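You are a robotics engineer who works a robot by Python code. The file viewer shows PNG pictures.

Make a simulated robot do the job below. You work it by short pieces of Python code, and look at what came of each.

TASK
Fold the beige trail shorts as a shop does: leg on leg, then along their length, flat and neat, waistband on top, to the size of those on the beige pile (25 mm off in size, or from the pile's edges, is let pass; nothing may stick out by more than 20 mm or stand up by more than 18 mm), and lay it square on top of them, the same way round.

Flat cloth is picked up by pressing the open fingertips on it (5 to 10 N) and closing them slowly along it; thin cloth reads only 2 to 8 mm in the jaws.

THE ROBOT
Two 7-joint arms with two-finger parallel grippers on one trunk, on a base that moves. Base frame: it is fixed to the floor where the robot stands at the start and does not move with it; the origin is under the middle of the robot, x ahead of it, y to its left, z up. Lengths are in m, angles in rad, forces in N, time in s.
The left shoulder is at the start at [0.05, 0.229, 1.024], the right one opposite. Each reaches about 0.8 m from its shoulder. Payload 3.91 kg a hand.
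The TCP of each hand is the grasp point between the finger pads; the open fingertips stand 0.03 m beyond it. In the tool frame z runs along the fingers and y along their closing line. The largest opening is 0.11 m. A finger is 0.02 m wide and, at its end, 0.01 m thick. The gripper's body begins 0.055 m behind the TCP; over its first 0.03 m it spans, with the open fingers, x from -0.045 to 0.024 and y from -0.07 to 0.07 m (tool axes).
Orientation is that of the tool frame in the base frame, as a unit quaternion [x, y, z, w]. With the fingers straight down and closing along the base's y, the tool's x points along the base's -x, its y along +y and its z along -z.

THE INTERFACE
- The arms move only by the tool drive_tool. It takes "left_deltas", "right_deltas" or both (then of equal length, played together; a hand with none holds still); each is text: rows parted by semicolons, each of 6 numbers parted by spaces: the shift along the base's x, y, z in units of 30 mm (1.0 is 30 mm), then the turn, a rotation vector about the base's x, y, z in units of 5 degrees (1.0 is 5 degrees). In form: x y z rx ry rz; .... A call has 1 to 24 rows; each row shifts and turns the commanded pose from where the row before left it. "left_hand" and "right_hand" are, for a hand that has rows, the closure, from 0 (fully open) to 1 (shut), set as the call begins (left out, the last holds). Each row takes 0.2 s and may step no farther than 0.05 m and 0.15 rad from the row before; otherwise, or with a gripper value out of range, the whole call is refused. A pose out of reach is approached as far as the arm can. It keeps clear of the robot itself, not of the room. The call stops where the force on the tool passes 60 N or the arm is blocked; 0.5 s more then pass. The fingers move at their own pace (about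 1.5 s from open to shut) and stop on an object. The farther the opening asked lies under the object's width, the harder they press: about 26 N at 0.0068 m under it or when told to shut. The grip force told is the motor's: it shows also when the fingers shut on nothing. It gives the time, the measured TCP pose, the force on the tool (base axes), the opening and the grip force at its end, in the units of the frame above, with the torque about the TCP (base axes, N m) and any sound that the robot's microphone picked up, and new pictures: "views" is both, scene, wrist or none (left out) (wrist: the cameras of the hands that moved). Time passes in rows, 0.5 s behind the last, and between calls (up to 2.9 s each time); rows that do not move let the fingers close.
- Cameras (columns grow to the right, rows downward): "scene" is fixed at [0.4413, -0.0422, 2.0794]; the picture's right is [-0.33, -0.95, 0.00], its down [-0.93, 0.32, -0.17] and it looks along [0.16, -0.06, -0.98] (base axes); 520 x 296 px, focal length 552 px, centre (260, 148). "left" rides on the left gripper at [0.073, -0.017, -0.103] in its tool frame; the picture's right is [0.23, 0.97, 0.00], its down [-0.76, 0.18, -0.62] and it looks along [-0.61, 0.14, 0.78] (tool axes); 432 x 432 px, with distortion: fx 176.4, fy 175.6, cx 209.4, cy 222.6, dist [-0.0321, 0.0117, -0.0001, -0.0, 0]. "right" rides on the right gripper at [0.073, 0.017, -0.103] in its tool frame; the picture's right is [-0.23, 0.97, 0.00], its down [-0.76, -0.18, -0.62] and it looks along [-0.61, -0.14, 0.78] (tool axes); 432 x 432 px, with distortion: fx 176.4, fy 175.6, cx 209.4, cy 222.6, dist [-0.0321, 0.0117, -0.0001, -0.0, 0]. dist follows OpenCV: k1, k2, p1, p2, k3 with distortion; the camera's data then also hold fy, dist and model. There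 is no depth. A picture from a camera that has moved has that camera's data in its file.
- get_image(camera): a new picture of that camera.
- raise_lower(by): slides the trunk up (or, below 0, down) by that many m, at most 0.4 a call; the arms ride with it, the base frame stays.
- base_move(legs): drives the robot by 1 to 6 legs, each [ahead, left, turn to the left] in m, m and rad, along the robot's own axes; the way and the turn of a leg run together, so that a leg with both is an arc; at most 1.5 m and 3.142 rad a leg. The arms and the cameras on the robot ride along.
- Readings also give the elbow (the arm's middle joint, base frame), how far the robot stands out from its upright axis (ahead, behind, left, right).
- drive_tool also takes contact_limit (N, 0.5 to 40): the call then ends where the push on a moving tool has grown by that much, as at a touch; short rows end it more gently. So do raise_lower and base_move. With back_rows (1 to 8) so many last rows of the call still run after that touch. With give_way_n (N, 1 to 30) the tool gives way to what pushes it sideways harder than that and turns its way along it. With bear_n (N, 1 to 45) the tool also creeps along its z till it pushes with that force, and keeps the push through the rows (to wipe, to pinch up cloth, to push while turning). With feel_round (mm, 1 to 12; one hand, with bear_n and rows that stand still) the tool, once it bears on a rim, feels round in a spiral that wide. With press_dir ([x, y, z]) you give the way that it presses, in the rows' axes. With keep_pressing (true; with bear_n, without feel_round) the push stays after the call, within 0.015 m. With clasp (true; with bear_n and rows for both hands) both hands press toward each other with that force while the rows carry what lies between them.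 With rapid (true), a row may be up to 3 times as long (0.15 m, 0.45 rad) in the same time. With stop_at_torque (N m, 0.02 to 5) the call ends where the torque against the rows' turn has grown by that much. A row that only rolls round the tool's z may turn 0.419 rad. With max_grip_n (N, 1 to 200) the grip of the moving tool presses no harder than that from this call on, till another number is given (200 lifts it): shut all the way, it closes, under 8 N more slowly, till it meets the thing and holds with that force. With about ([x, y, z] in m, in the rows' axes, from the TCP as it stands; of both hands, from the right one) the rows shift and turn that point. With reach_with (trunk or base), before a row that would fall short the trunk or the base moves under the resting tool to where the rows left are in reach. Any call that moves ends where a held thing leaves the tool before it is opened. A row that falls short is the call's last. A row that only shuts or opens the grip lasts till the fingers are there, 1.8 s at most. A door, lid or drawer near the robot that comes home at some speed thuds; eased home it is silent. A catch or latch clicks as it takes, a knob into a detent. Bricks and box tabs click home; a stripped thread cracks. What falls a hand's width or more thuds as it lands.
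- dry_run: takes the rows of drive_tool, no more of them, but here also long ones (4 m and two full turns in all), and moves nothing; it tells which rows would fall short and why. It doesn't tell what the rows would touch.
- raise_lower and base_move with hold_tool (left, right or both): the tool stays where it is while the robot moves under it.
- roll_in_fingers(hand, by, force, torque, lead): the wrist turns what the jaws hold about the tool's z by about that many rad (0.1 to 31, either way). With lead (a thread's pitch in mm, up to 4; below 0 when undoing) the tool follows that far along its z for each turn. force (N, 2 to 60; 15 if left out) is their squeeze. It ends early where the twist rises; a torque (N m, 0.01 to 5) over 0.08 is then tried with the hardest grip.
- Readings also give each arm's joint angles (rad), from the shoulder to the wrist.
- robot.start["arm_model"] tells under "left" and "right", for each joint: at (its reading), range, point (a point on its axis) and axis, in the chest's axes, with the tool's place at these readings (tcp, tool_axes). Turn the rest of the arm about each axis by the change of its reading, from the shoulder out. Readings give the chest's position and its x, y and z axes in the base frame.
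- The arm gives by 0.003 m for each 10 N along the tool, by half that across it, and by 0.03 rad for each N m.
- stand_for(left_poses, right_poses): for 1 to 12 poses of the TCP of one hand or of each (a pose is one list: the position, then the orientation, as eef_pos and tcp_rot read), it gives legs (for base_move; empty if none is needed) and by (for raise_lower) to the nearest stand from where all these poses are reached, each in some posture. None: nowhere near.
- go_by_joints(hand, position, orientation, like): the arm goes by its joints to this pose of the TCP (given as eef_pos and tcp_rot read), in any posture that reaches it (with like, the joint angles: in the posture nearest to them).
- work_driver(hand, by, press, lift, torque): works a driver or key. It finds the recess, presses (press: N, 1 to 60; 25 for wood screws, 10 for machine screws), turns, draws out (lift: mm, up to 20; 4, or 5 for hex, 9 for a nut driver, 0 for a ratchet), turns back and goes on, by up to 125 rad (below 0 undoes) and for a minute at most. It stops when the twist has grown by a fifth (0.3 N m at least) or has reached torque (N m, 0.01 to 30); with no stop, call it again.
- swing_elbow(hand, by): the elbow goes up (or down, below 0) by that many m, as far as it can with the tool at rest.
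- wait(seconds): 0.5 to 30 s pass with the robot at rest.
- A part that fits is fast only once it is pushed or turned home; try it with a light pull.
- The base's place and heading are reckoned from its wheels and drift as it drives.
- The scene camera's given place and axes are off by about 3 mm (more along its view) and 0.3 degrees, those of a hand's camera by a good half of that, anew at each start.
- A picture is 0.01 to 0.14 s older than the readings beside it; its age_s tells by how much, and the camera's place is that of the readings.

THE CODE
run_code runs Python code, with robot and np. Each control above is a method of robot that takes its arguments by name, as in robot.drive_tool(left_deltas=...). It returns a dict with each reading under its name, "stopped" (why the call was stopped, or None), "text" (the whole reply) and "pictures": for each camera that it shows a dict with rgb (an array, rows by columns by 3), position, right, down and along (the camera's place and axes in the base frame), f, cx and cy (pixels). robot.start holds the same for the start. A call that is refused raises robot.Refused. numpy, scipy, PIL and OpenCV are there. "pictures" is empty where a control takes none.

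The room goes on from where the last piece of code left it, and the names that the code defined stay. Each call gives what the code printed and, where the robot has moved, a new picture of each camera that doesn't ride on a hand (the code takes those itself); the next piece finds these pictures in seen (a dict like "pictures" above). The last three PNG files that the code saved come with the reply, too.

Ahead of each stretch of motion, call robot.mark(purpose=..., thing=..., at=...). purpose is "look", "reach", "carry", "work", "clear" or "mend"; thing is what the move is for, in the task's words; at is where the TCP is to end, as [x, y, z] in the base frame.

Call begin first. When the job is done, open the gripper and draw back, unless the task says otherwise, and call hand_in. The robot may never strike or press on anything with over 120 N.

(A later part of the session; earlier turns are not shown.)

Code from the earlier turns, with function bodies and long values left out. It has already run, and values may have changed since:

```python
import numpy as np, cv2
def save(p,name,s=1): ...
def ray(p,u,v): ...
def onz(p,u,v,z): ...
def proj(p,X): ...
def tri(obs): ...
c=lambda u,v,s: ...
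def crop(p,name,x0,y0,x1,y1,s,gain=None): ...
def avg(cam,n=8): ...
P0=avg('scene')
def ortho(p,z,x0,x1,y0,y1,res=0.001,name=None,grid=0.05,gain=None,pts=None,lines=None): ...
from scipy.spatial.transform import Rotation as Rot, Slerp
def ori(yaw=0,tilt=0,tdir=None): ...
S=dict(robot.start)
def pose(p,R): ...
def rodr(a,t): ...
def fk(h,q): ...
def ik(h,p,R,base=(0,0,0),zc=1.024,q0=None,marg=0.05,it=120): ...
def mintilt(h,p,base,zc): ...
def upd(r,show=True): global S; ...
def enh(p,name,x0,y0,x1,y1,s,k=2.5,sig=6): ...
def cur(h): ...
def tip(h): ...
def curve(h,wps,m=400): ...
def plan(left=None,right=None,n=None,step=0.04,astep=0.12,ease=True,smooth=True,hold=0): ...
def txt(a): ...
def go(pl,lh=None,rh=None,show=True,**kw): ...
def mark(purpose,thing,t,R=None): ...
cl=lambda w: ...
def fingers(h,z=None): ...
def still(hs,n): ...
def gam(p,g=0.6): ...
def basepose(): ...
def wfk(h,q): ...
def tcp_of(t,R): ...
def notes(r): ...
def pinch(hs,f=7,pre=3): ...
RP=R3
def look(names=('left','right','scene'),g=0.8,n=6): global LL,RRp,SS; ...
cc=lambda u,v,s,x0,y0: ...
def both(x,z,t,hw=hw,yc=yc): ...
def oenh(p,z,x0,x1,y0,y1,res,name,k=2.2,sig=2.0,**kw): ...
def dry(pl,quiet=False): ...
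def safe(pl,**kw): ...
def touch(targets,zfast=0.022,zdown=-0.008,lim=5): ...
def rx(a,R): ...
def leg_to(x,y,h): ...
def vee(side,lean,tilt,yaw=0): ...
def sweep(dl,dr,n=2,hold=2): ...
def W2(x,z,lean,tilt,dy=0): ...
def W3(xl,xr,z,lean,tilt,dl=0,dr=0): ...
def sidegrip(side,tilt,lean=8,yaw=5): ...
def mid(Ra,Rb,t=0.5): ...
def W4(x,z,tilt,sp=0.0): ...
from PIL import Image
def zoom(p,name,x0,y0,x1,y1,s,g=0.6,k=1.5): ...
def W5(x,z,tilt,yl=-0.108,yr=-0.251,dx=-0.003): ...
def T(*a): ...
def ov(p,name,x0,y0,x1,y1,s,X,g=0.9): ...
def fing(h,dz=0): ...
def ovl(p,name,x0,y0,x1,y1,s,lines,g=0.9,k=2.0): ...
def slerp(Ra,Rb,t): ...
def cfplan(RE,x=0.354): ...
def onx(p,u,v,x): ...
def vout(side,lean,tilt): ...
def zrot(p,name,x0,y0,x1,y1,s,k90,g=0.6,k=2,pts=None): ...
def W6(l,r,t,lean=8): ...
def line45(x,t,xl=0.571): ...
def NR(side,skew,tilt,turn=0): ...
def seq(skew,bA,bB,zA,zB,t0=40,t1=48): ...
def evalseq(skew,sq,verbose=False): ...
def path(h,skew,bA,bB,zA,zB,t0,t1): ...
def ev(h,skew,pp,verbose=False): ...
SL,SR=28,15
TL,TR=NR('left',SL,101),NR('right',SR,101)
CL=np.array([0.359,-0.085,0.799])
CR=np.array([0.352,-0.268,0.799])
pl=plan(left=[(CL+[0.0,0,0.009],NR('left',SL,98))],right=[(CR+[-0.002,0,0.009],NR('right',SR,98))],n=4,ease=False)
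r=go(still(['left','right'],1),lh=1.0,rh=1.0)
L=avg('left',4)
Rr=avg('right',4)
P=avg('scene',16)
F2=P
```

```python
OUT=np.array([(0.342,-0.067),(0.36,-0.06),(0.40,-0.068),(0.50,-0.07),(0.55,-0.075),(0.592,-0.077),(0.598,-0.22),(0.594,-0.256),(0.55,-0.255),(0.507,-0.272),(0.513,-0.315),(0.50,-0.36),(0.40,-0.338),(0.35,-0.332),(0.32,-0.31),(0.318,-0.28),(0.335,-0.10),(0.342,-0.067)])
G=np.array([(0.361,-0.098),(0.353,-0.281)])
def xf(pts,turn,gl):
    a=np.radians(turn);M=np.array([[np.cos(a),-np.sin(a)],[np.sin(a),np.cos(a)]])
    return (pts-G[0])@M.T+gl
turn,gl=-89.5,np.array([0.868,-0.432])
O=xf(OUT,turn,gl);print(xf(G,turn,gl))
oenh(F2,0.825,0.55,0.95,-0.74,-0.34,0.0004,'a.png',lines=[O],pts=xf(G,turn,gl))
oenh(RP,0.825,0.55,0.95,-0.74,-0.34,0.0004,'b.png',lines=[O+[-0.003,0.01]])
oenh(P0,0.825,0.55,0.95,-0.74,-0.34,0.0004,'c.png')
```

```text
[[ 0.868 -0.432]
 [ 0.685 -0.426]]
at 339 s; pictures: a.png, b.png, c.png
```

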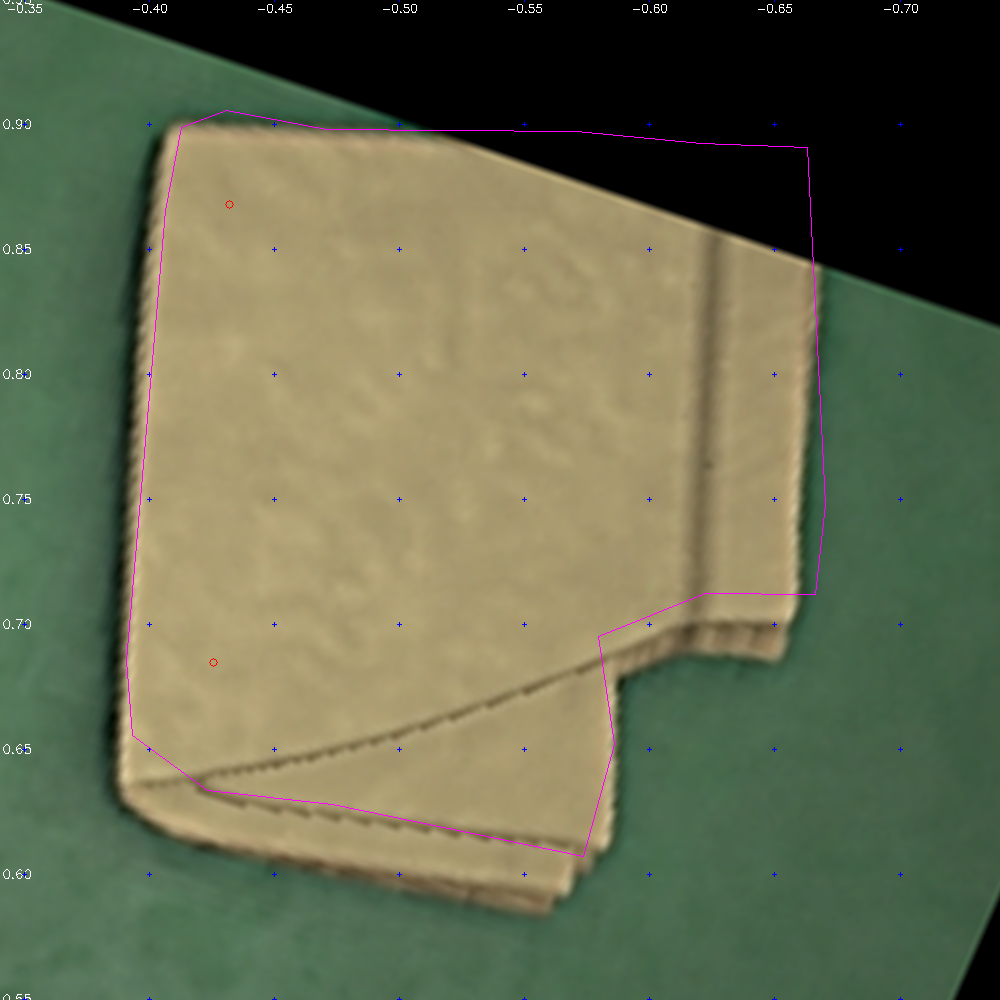

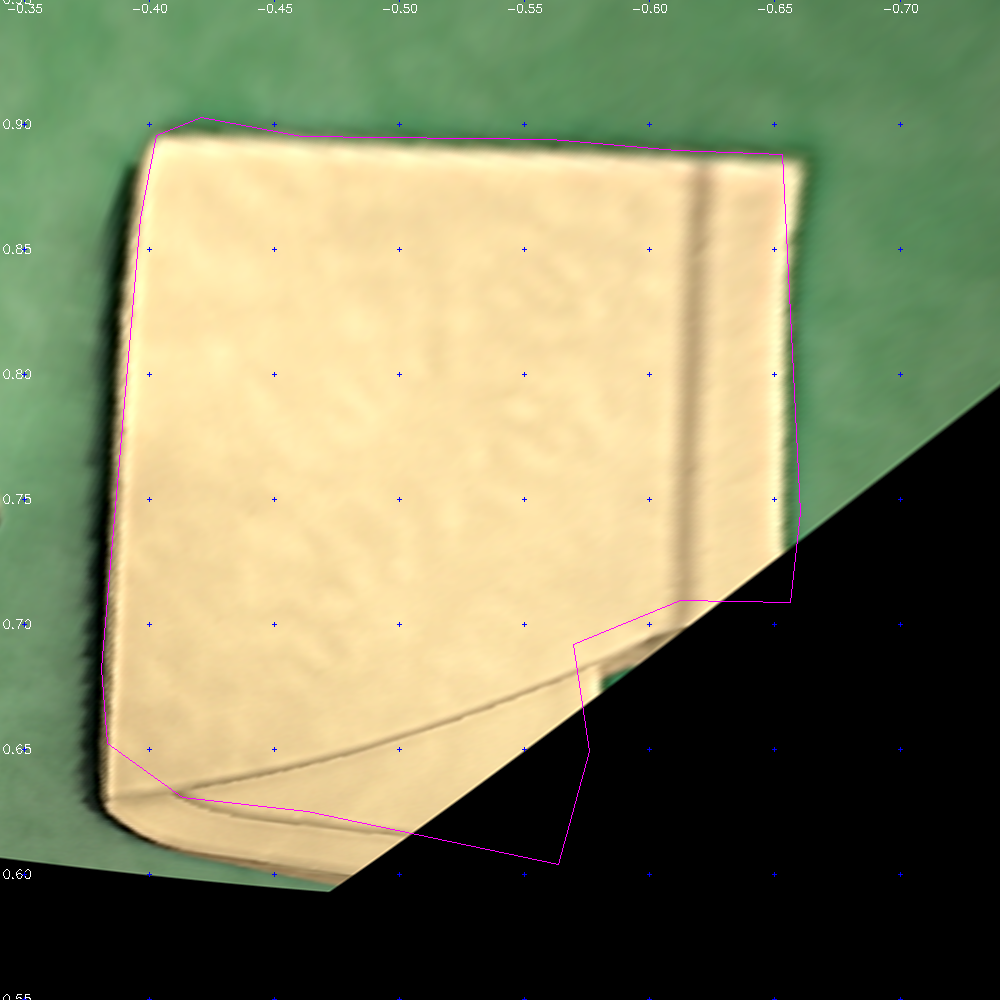

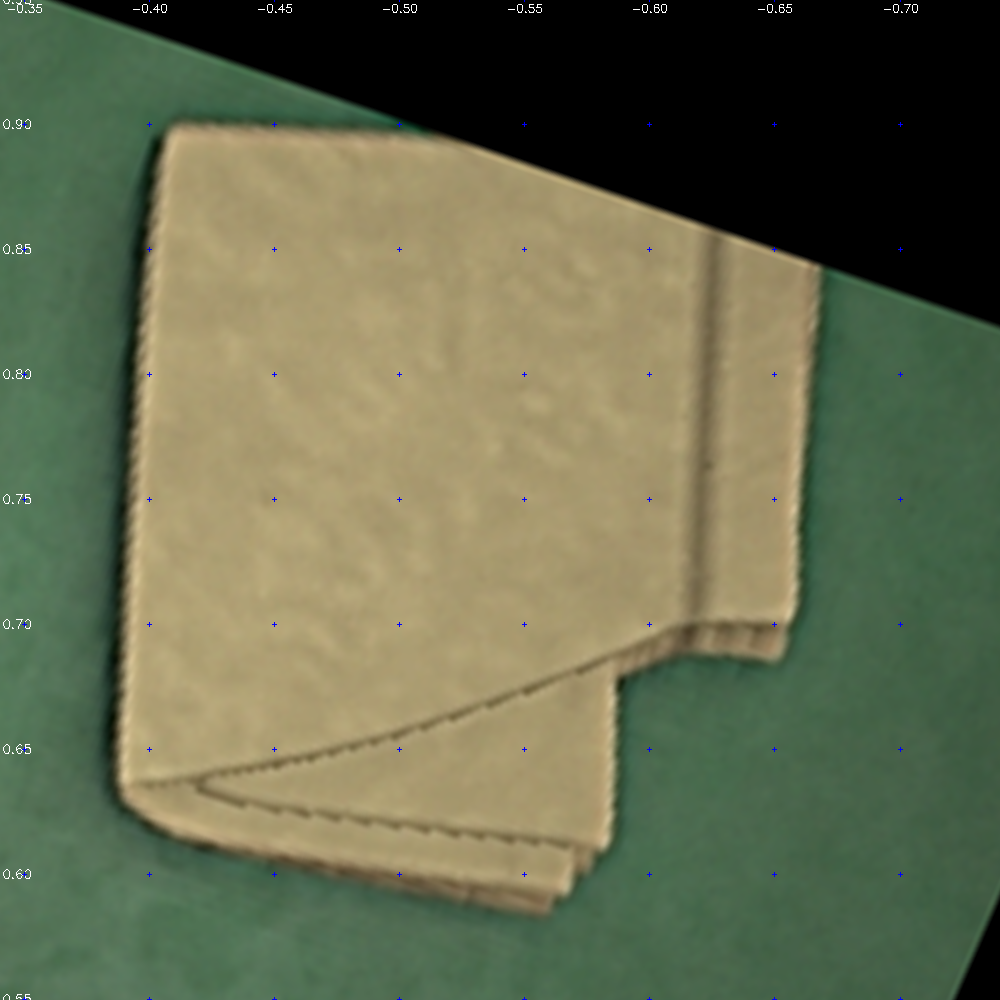

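```python
mark('carry','beige trail shorts',[0.465,-0.09,1.06],NR('left',SL,50))
r=upd(robot.raise_lower(by=0.06),False);notes(r)
def W7(x,z,tl,tr,dy=0): return ([x,-0.085+dy,z],NR('left',SL,tl)),([x-0.008*min(1,max(0,(1.0-z)/0.15)),-0.268+dy,z+0.008*min(1,max(0,(z-0.85)/0.15))],NR('right',SR,tr))
wps=[W7(0.40,0.93,75,70),W7(0.44,1.0,58,48,-0.004),W7(0.455,1.06,50,36,-0.008)]
pl=plan(left=[w[0] for w in wps],right=[w[1] for w in wps],step=0.02,astep=0.1)
r=safe(pl)
P=avg('scene',8)
oenh(P,0.812,0.28,0.7,-0.45,0.0,0.0005,'c.png')
L=avg('left',4);Rr=avg('right',4)
zrot(L,'a.png',80,30,330,250,4,0,g=0.6)
zrot(Rr,'b.png',100,10,350,250,4,0,g=0.7)
```

```text
t 343.4 stop None base [-0.2133, -0.2697, -0.001] chest z 1.0982
  left [0.4349, -0.1073, 1.0782] [0.549, 0.693, 0.447, 0.136] F [-3.5, -0.7, -1.2] w 0.0083 g 20.7 elb [0.1381, 0.0051, 1.0369] q [1.33, 0.194, -0.878, 1.347, 0.105, -1.854, -0.846]
  right [0.4377, -0.2831, 1.0915] [0.695, -0.638, 0.13, -0.304] F [-2.7, 0.5, -2.1] w 0.0079 g 25.6 elb [0.129, -0.5509, 1.1911] q [1.885, 0.236, -1.63, 1.117, 1.52, -1.117, -0.71]
at 345 s; pictures: scene, c.png, a.png, b.png
```

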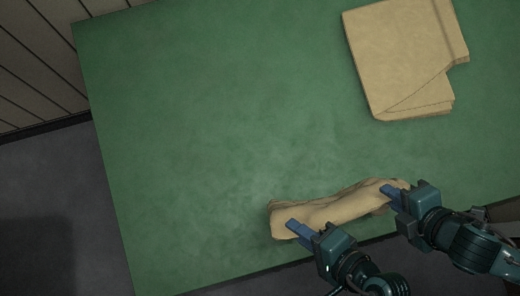

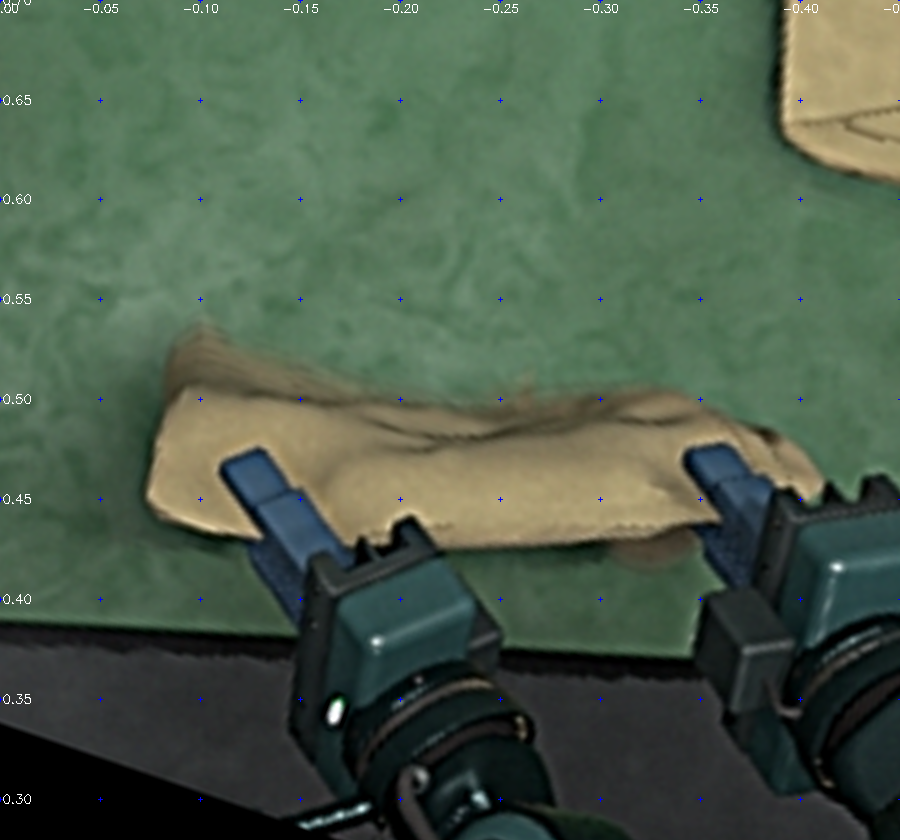

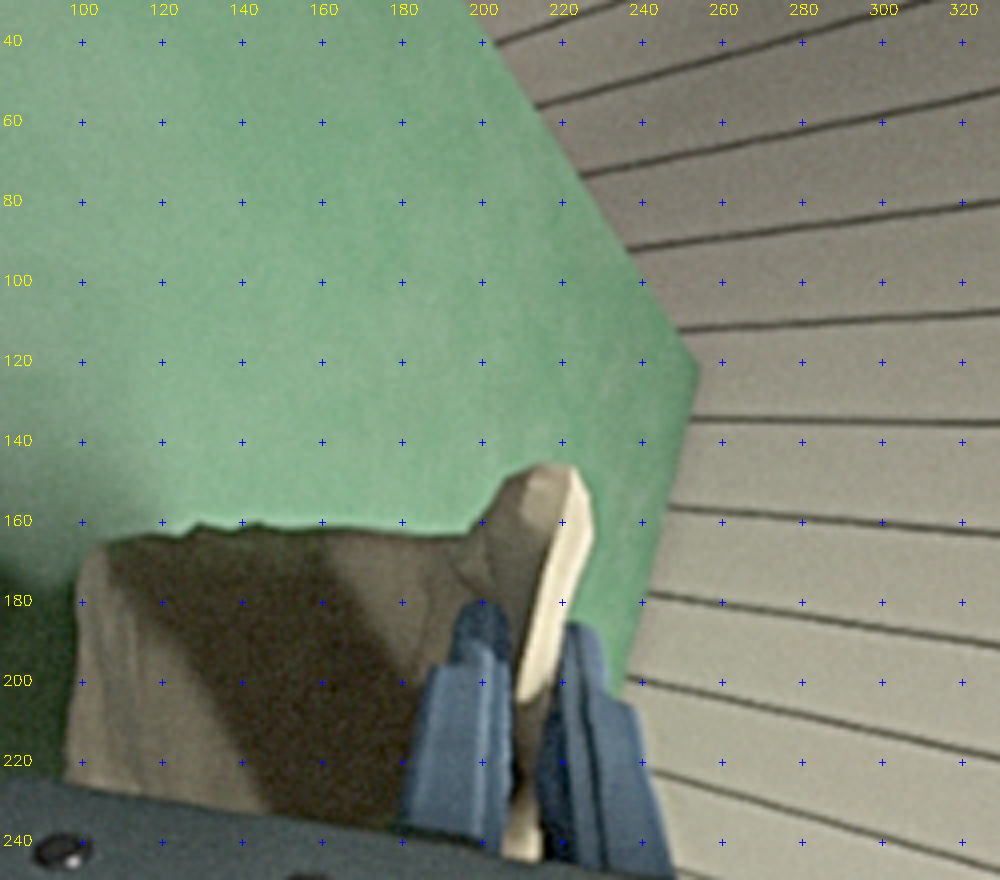

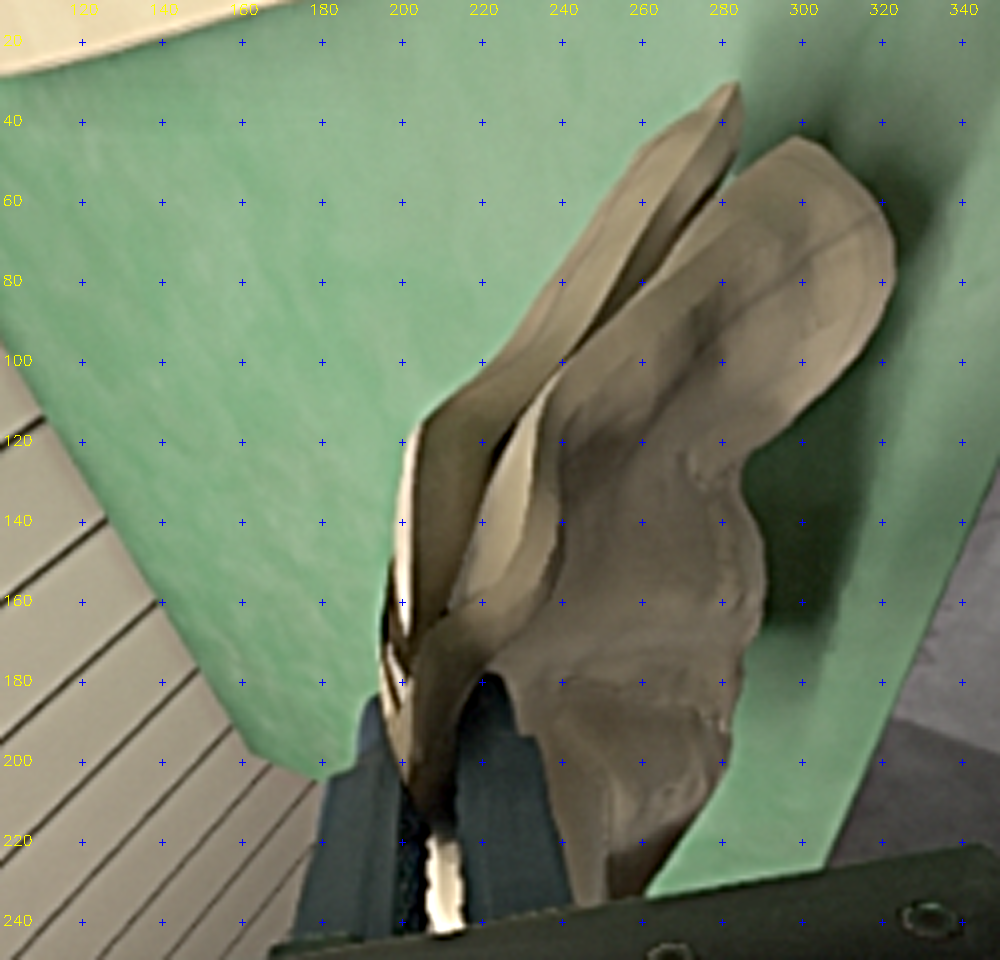

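```python
tl,tr=tip('left'),tip('right');print(tl,tr,np.linalg.norm(tl-tr))
def turnpath(m1,turn,tL1,tR1,n=6,sL=SL,sR=SR):
    m0=(tl+tr)/2;d0=(tl-tr)/2;Lw=[];Rw=[]
    for s in np.linspace(0,1,n+1)[1:]:
        m=m0+(np.array(m1)-m0)*np.array([s,s,min(1,2.5*s)]); d=rodr([0,0,1],np.radians(turn*s))@d0
        Lw.append((m+d,NR('left',SL+(sL-SL)*s,50+(tL1-50)*s,turn*s)));Rw.append((m-d,NR('right',SR+(sR-SR)*s,36+(tR1-36)*s,turn*s)))
    return Lw,Rw
for m1,tR in (([0.36,-0.50,1.105],30),([0.36,-0.52,1.105],30),([0.36,-0.52,1.105],22),([0.36,-0.54,1.105],25)):
    Lw,Rw=turnpath(m1,-89,50,tR)
    pl=plan(left=Lw,right=Rw,step=0.02,astep=0.08);print(m1,tR,Lw[-1][0],Rw[-1][0],end=' ');dry(pl)
```

```text
[ 0.455 -0.093  1.061] [ 0.455 -0.275  1.068] 0.18232814615687076
[0.36, -0.5, 1.105] 30 [ 0.451 -0.499  1.102] [ 0.269 -0.501  1.108] rows 23 every row is in reach
[0.36, -0.52, 1.105] 30 [ 0.451 -0.519  1.102] [ 0.269 -0.521  1.108] rows 23 left hand would fall short: row 22, 23 (row 22: joint 2 at its end (1 is at the shoulder); short by 0.008 m and 0.035 rad; the last pose is in reach with the trunk moved by 0.15 m; with reach_with the robot looks for a place from which the rows are in reach)
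[0.36, -0.52, 1.105] 22 [ 0.451 -0.519  1.102] [ 0.269 -0.521  1.108] rows 23 left hand would fall short: row 22, 23 (row 22: joint 2 at its end (1 is at the shoulder); short by 0.008 m and 0.035 rad; the last pose is in reach with the trunk moved by 0.15 m; with reach_with the robot looks for a place from which the rows are in reach)
[0.36, -0.54, 1.105] 25 [ 0.451 -0.539  1.102] [ 0.269 -0.541  1.108] rows 24 left hand would fall short: row 22, 23, 24 (row 22: joint 2 at its end (1 is at the shoulder); short by 0.01 m and 0.035 rad; no clear posture reaches the last pose from here; it does with the base 0.1 m ahead and 0.0 to the left and the trunk moved by 0.15; with reach_with the robot looks for a place from which the rows are in reach)
at 345 s; pictures: scene
```

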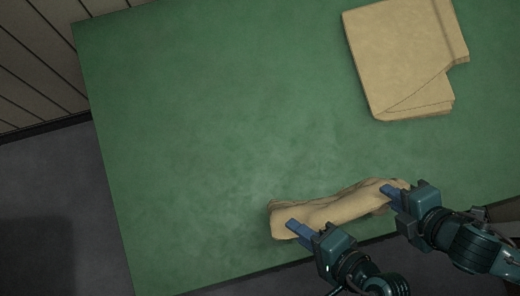

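```python
Lw,Rw=turnpath([0.36,-0.485,1.105],-86,50,30)
pl=plan(left=Lw,right=Rw,step=0.018,astep=0.075)
print(len(pl['left']))
mark('carry','beige trail shorts',*Lw[-1])
r=safe(pl)
print(S['stands out'],tip('left'),tip('right'))
P=avg('scene',4)
L=avg('left',2);Rr=avg('right',2)
zrot(L,'a.png',20,30,330,260,4,0,g=0.6)
zrot(Rr,'b.png',100,0,400,260,4,0,g=0.7)
```

```text
24
t 350.4 stop None base [-0.2133, -0.2697, -0.001] chest z 1.0986
  left [0.4355, -0.4589, 1.1182] [0.876, 0.135, 0.235, 0.399] F [-0.6, -2.1, -1.9] w 0.0079 g 21.1 elb [0.1241, -0.1571, 1.1152] q [1.576, -0.346, -0.724, 0.579, 0.942, -1.04, -2.087]
  right [0.2609, -0.4776, 1.1336] [-0.066, 0.956, -0.254, 0.134] F [-1.5, 0.3, -0.1] w 0.0079 g 25.3 elb [0.0369, -0.6381, 1.2901] q [2.365, 0.527, -1.977, 1.71, 1.71, -1.796, 0.84]
[0.67, 0.3, 0.3, 0.44] [ 0.451 -0.478  1.101] [ 0.27  -0.492  1.109]
at 352 s; pictures: scene, a.png, b.png
```

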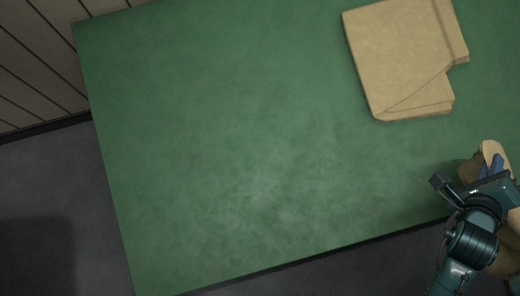

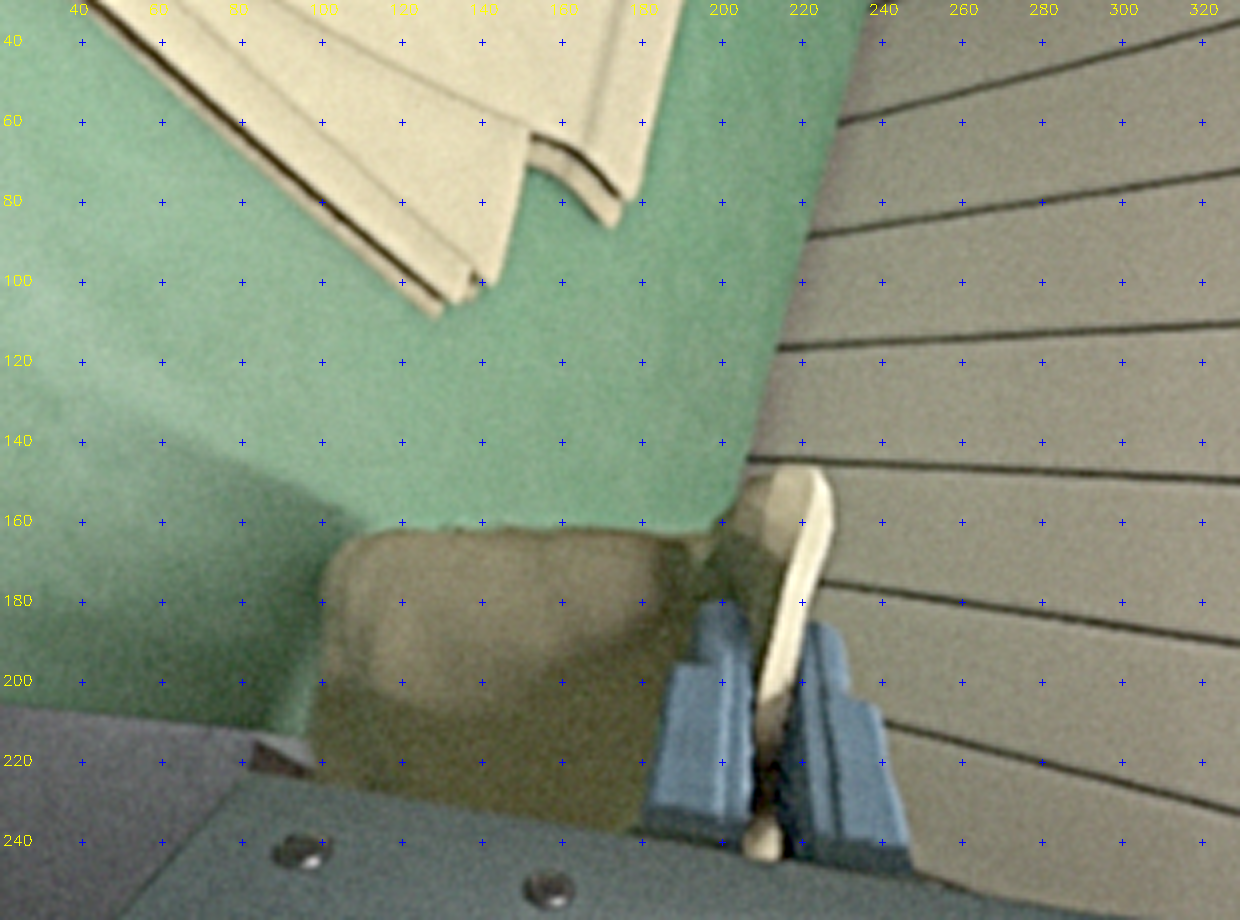

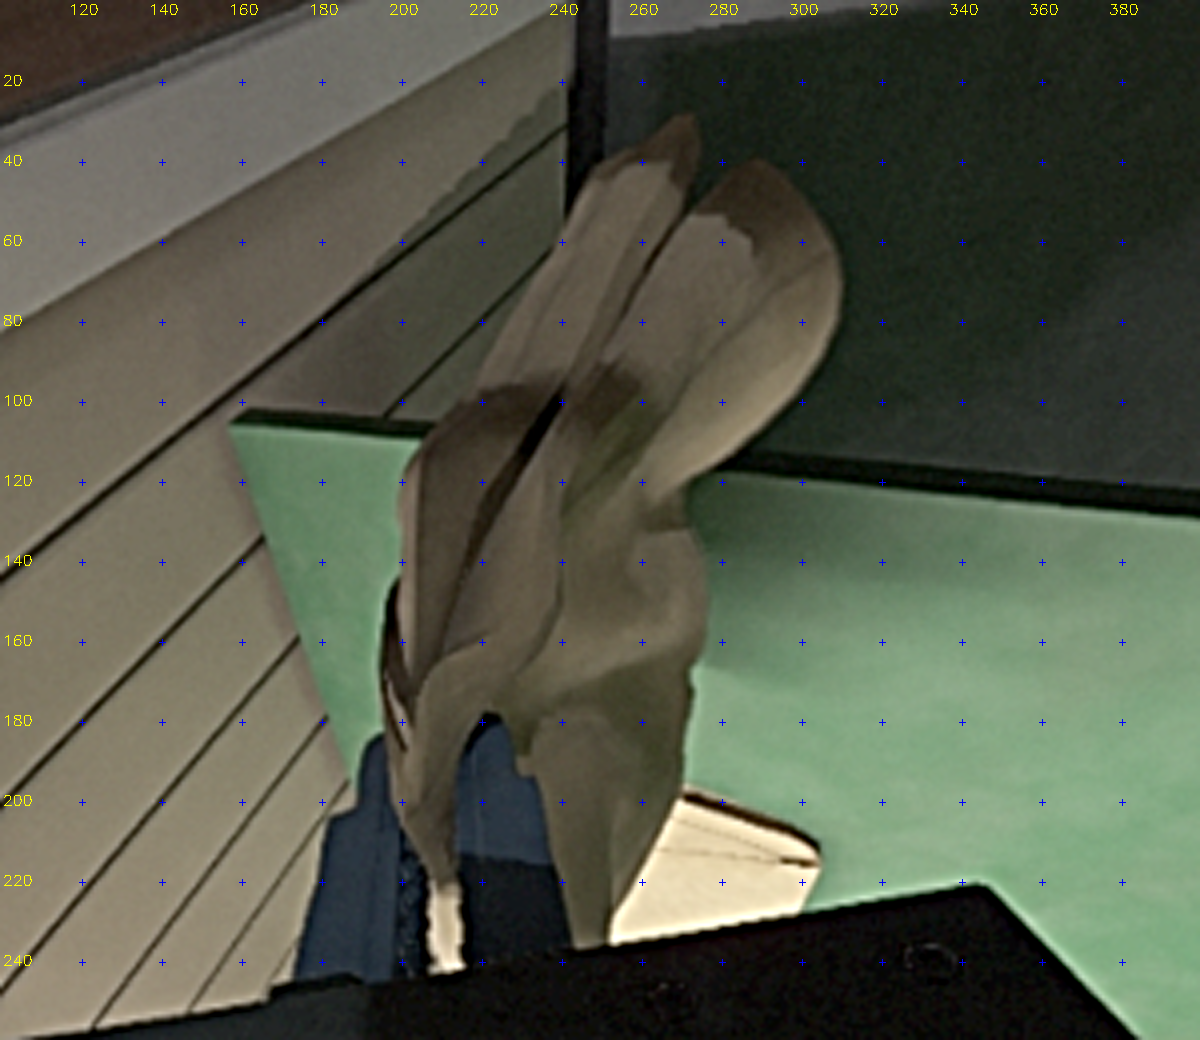

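```python
def toCur(B,t,R):
    b,_=basepose(); dh=b[2]-B[2]
    p=rodr([0,0,1],dh)@(np.array(t)-[B[0],B[1],0])+[b[0],b[1],0]
    return p,Rot.from_euler('z',dh)*R
GLf,GRf=np.array([0.858,-0.418]),np.array([0.676,-0.411])   # end places of the tips, hand frame (first guess)
ZT=0.825
def lay(back,h,tL,tR,dz=0.007,sR=SR,GL=None,GR=None,turn=-90):
    GL=GLf if GL is None else GL;GR=GRf if GR is None else GR
    k=min(1,h/0.12); d=np.array([-0.045,-1.0])*back
    return ([*(GL+d+[0,0.007*k]),ZT+h],NR('left',SL,tL,turn)),([*(GR+d),ZT+h+dz*k],NR('right',sR,tR,turn))
def laypath(tR0,tR1,b0=0.26):
    return [lay(b0,0.275,50,tR0),lay(b0-0.005,0.238,50,tR0),lay(0.215,0.215,50,tR0),lay(0.19,0.17,50,tR0),lay(0.13,0.14,50,tR0),lay(0.07,0.075,50,(tR0+tR1)/2),lay(0.025,0.035,50,tR1),lay(0.0,0.02,50,tR1),lay(-0.04,0.04,50,tR1)]
for B in ((0.205,-0.42,-0.07),(0.205,-0.44,-0.02),(0.2,-0.39,-0.14),(0.205,-0.40,-0.07)):
  for tR1 in (35,25,15):
    w=laypath(28,tR1)
    pl=plan(left=[toCur(B,*a[0]) for a in w],right=[toCur(B,*a[1]) for a in w],step=0.03)
    print(B,tR1,end=' ');dry(pl)
```

```text
(0.205, -0.42, -0.07) 35 rows 16 every row is in reach
(0.205, -0.42, -0.07) 25 rows 16 every row is in reach
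(0.205, -0.42, -0.07) 15 rows 16 every row is in reach
(0.205, -0.44, -0.02) 35 rows 17 every row is in reach
(0.205, -0.44, -0.02) 25 rows 17 every row is in reach
(0.205, -0.44, -0.02) 15 rows 17 every row is in reach
(0.2, -0.39, -0.14) 35 rows 17 every row is in reach
(0.2, -0.39, -0.14) 25 rows 17 every row is in reach
(0.2, -0.39, -0.14) 15 rows 17 every row is in reach
(0.205, -0.4, -0.07) 35 rows 16 every row is in reach
(0.205, -0.4, -0.07) 25 rows 16 every row is in reach
(0.205, -0.4, -0.07) 15 rows 16 every row is in reach
at 353 s; pictures: scene
```

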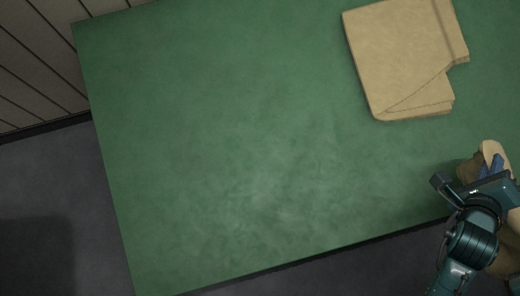

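```python
mark('carry','beige trail shorts',[0.85,-0.655,1.10],NR('left',SL,50,-90))
r=upd(robot.swing_elbow(hand='right',by=0.06));notes(r);print(S['stands out'])
B=(0.205,-0.40,-0.07)
w=laypath(28,33)
pl=plan(left=[toCur(B,*a[0]) for a in w],right=[toCur(B,*a[1]) for a in w],step=0.03)
ok=dry(pl)
if ok and S['stands out'][3]<=0.405:
    r=upd(robot.base_move(legs=[leg_to(*B)]));notes(r);print(S['stands out'],tip('left'),tip('right'))
    P=avg('scene',8)
    L=avg('left',4);Rr=avg('right',4)
    Image.fromarray(np.hstack([L['rgb'],Rr['rgb']]).astype(np.uint8)).resize((1728,864)).save('b.png')
    oenh(L,0.825,0.55,0.98,-0.74,-0.31,0.0005,'a.png')
    oenh(Rr,0.825,0.55,0.98,-0.74,-0.31,0.0005,'c.png')
```

```text
t 354.4 stop None base [-0.2133, -0.2697, -0.001] chest z 1.0981
  left [0.4355, -0.459, 1.1181] [0.876, 0.135, 0.235, 0.399] F [-0.9, -2.2, -2.1] w 0.0079 g 20.7 elb [0.1241, -0.1571, 1.1152] q [1.578, -0.346, -0.724, 0.579, 0.944, -1.042, -2.087]
  right [0.261, -0.4779, 1.1335] [-0.066, 0.956, -0.254, 0.133] F [-1.6, 0.2, -0.2] w 0.0079 g 25.0 elb [-0.005, -0.596, 1.347] q [2.625, 0.367, -2.349, 1.707, 1.953, -1.515, 0.763]
[0.67, 0.3, 0.3, 0.4]
rows 16 every row is in reach
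t 357.6 stop None base [0.2064, -0.4034, -0.055] chest z 1.098
  left [0.8418, -0.6317, 1.1181] [0.88, 0.108, 0.223, 0.406] F [-0.9, -2.2, -2.0] w 0.0079 g 20.8 elb [0.549, -0.311, 1.115] q [1.578, -0.346, -0.724, 0.579, 0.942, -1.042, -2.087]
  right [0.6666, -0.6393, 1.1339] [-0.037, 0.957, -0.258, 0.125] F [-1.5, 0.2, -0.3] w 0.0079 g 24.6 elb [0.3941, -0.7409, 1.3472] q [2.625, 0.367, -2.347, 1.707, 1.953, -1.518, 0.763]
[0.67, 0.3, 0.3, 0.4] [ 0.856 -0.652  1.101] [ 0.674 -0.654  1.109]
at 361 s; pictures: scene, b.png, a.png, c.png
```

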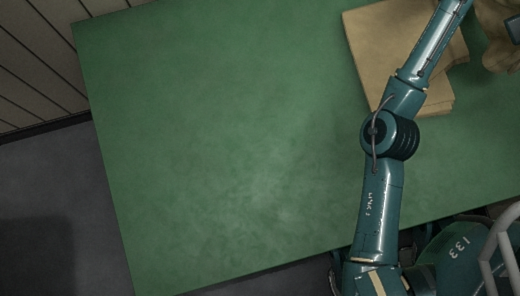

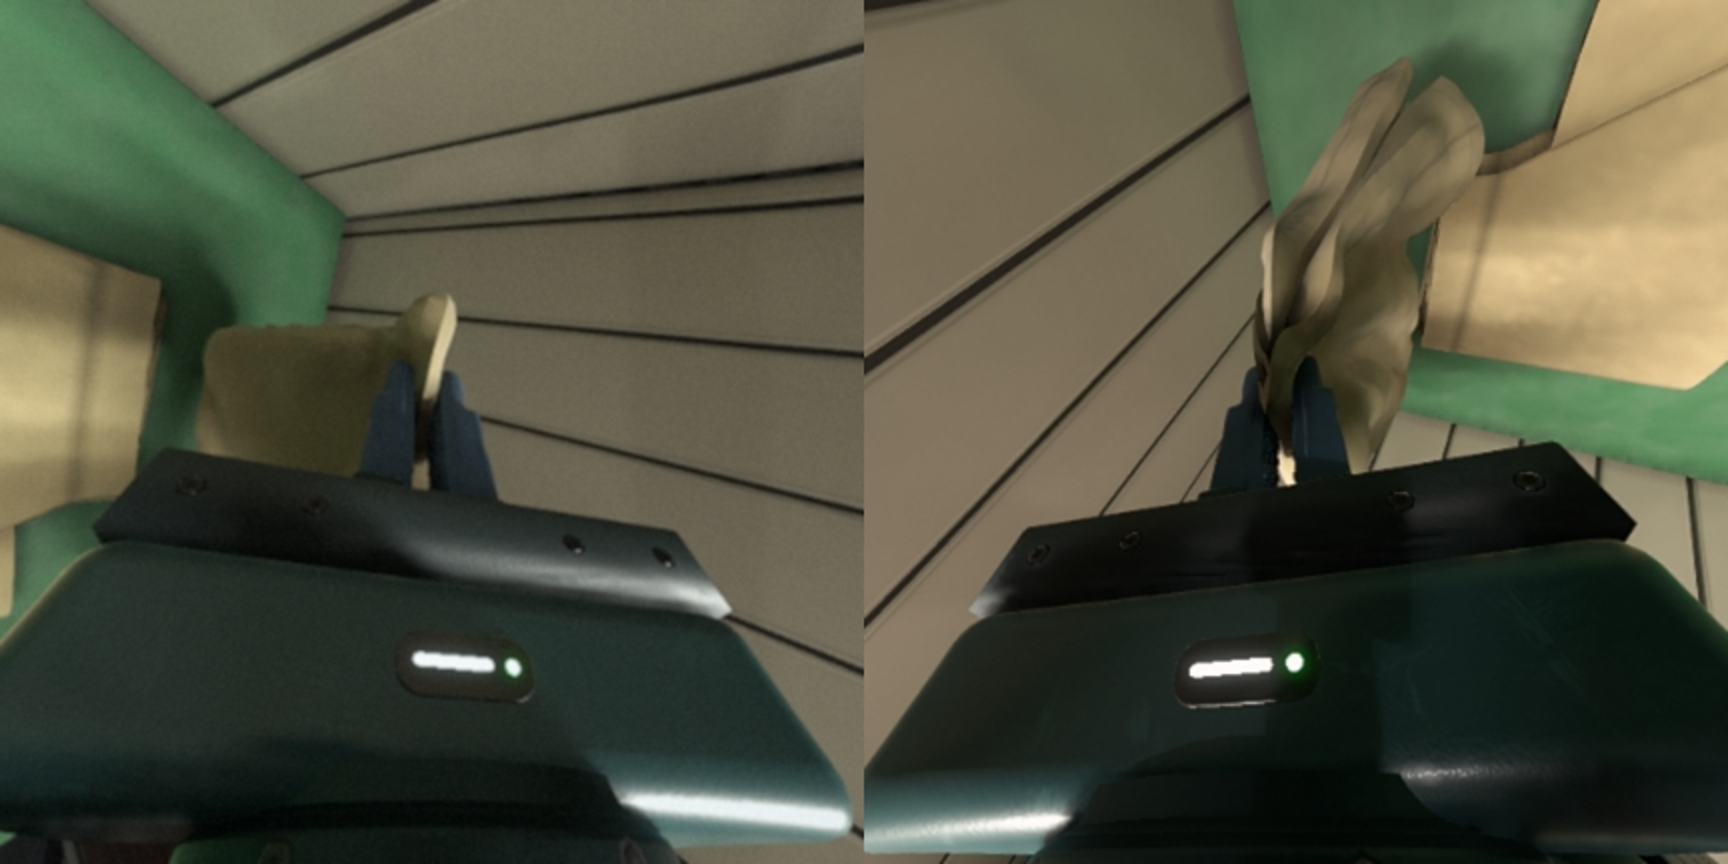

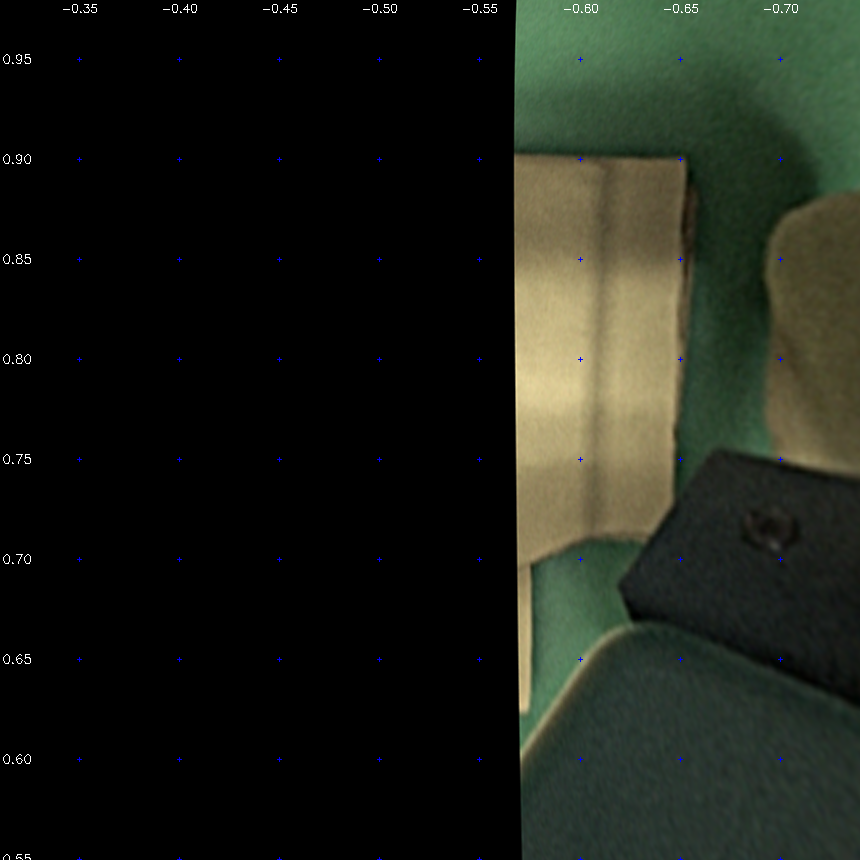

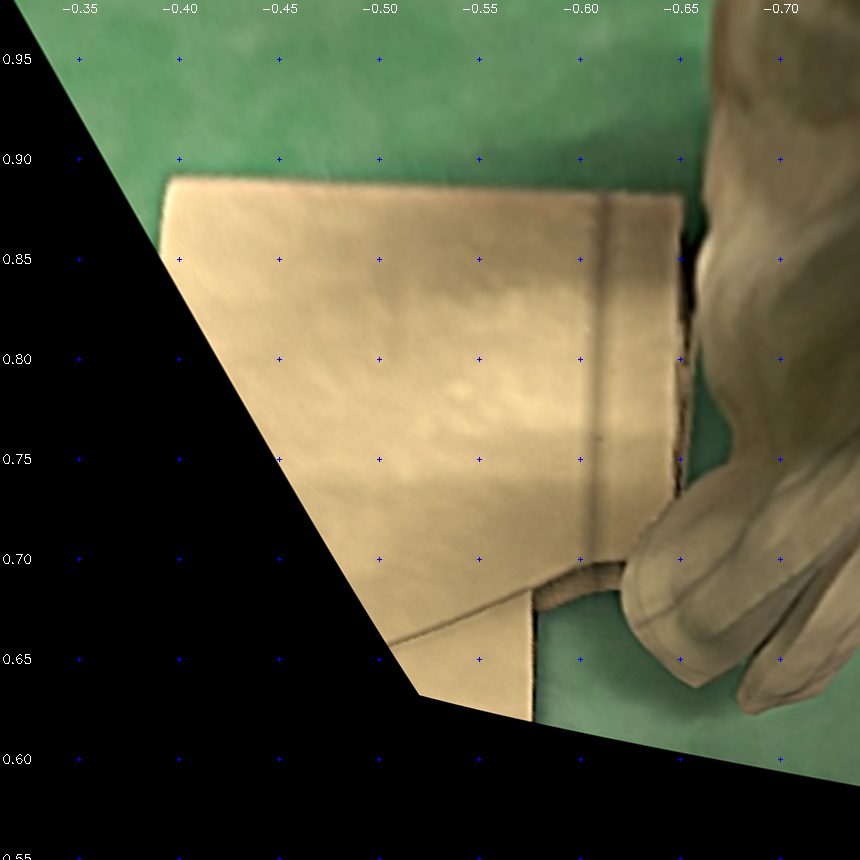

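```python
print(tri([(L,80,140),(Rr,279,174)]))
GLf,GRf=np.array([0.861,-0.417]),np.array([0.679,-0.408])
w=[lay(0.24,0.228,50,28),lay(0.203,0.212,50,28),lay(0.183,0.172,50,28),lay(0.125,0.138,50,29)]
print([a[0][0] for a in w])
pl=plan(left=[a[0] for a in w],right=[a[1] for a in w],step=0.014)
print(len(pl['left']))
mark('carry','beige trail shorts',*lay(0,0.02,50,33)[0])
r=safe(pl)
print(S['stands out'])
P=avg('scene',6)
L=avg('left',4);Rr=avg('right',4)
zrot(L,'a.png',0,60,300,300,4,0,g=0.6)
zrot(Rr,'b.png',130,0,432,260,4,0,g=0.7)
oenh(P,0.83,0.55,0.95,-0.78,-0.34,0.0005,'c.png')
```

```text
(array([ 0.901, -0.655,  0.808]), array([0.004, 0.004]))
[[np.float64(0.8502), np.float64(-0.65), 1.053], [np.float64(0.851865), np.float64(-0.613), 1.037], [np.float64(0.852765), np.float64(-0.593), 0.9969999999999999], [np.float64(0.855375), np.float64(-0.535), 0.963]]
16
t 365.3 stop None base [0.2068, -0.4036, -0.055] chest z 1.0971
  left [0.84, -0.5154, 0.9803] [0.88, 0.103, 0.217, 0.41] F [-0.6, -2.3, -1.4] w 0.0079 g 20.2 elb [0.5551, -0.1911, 0.9742] q [1.115, 0.056, -0.775, 1.206, 0.922, -1.054, -2.08]
  right [0.6643, -0.5189, 0.9957] [-0.032, 0.96, -0.247, 0.126] F [-1.4, 0.3, 0.2] w 0.0076 g 25.4 elb [0.491, -0.6759, 1.2791] q [2.232, 0.14, -2.147, 1.717, 1.792, -1.487, 1.213]
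[0.67, 0.3, 0.3, 0.32]
at 368 s; pictures: scene, a.png, b.png, c.png
```

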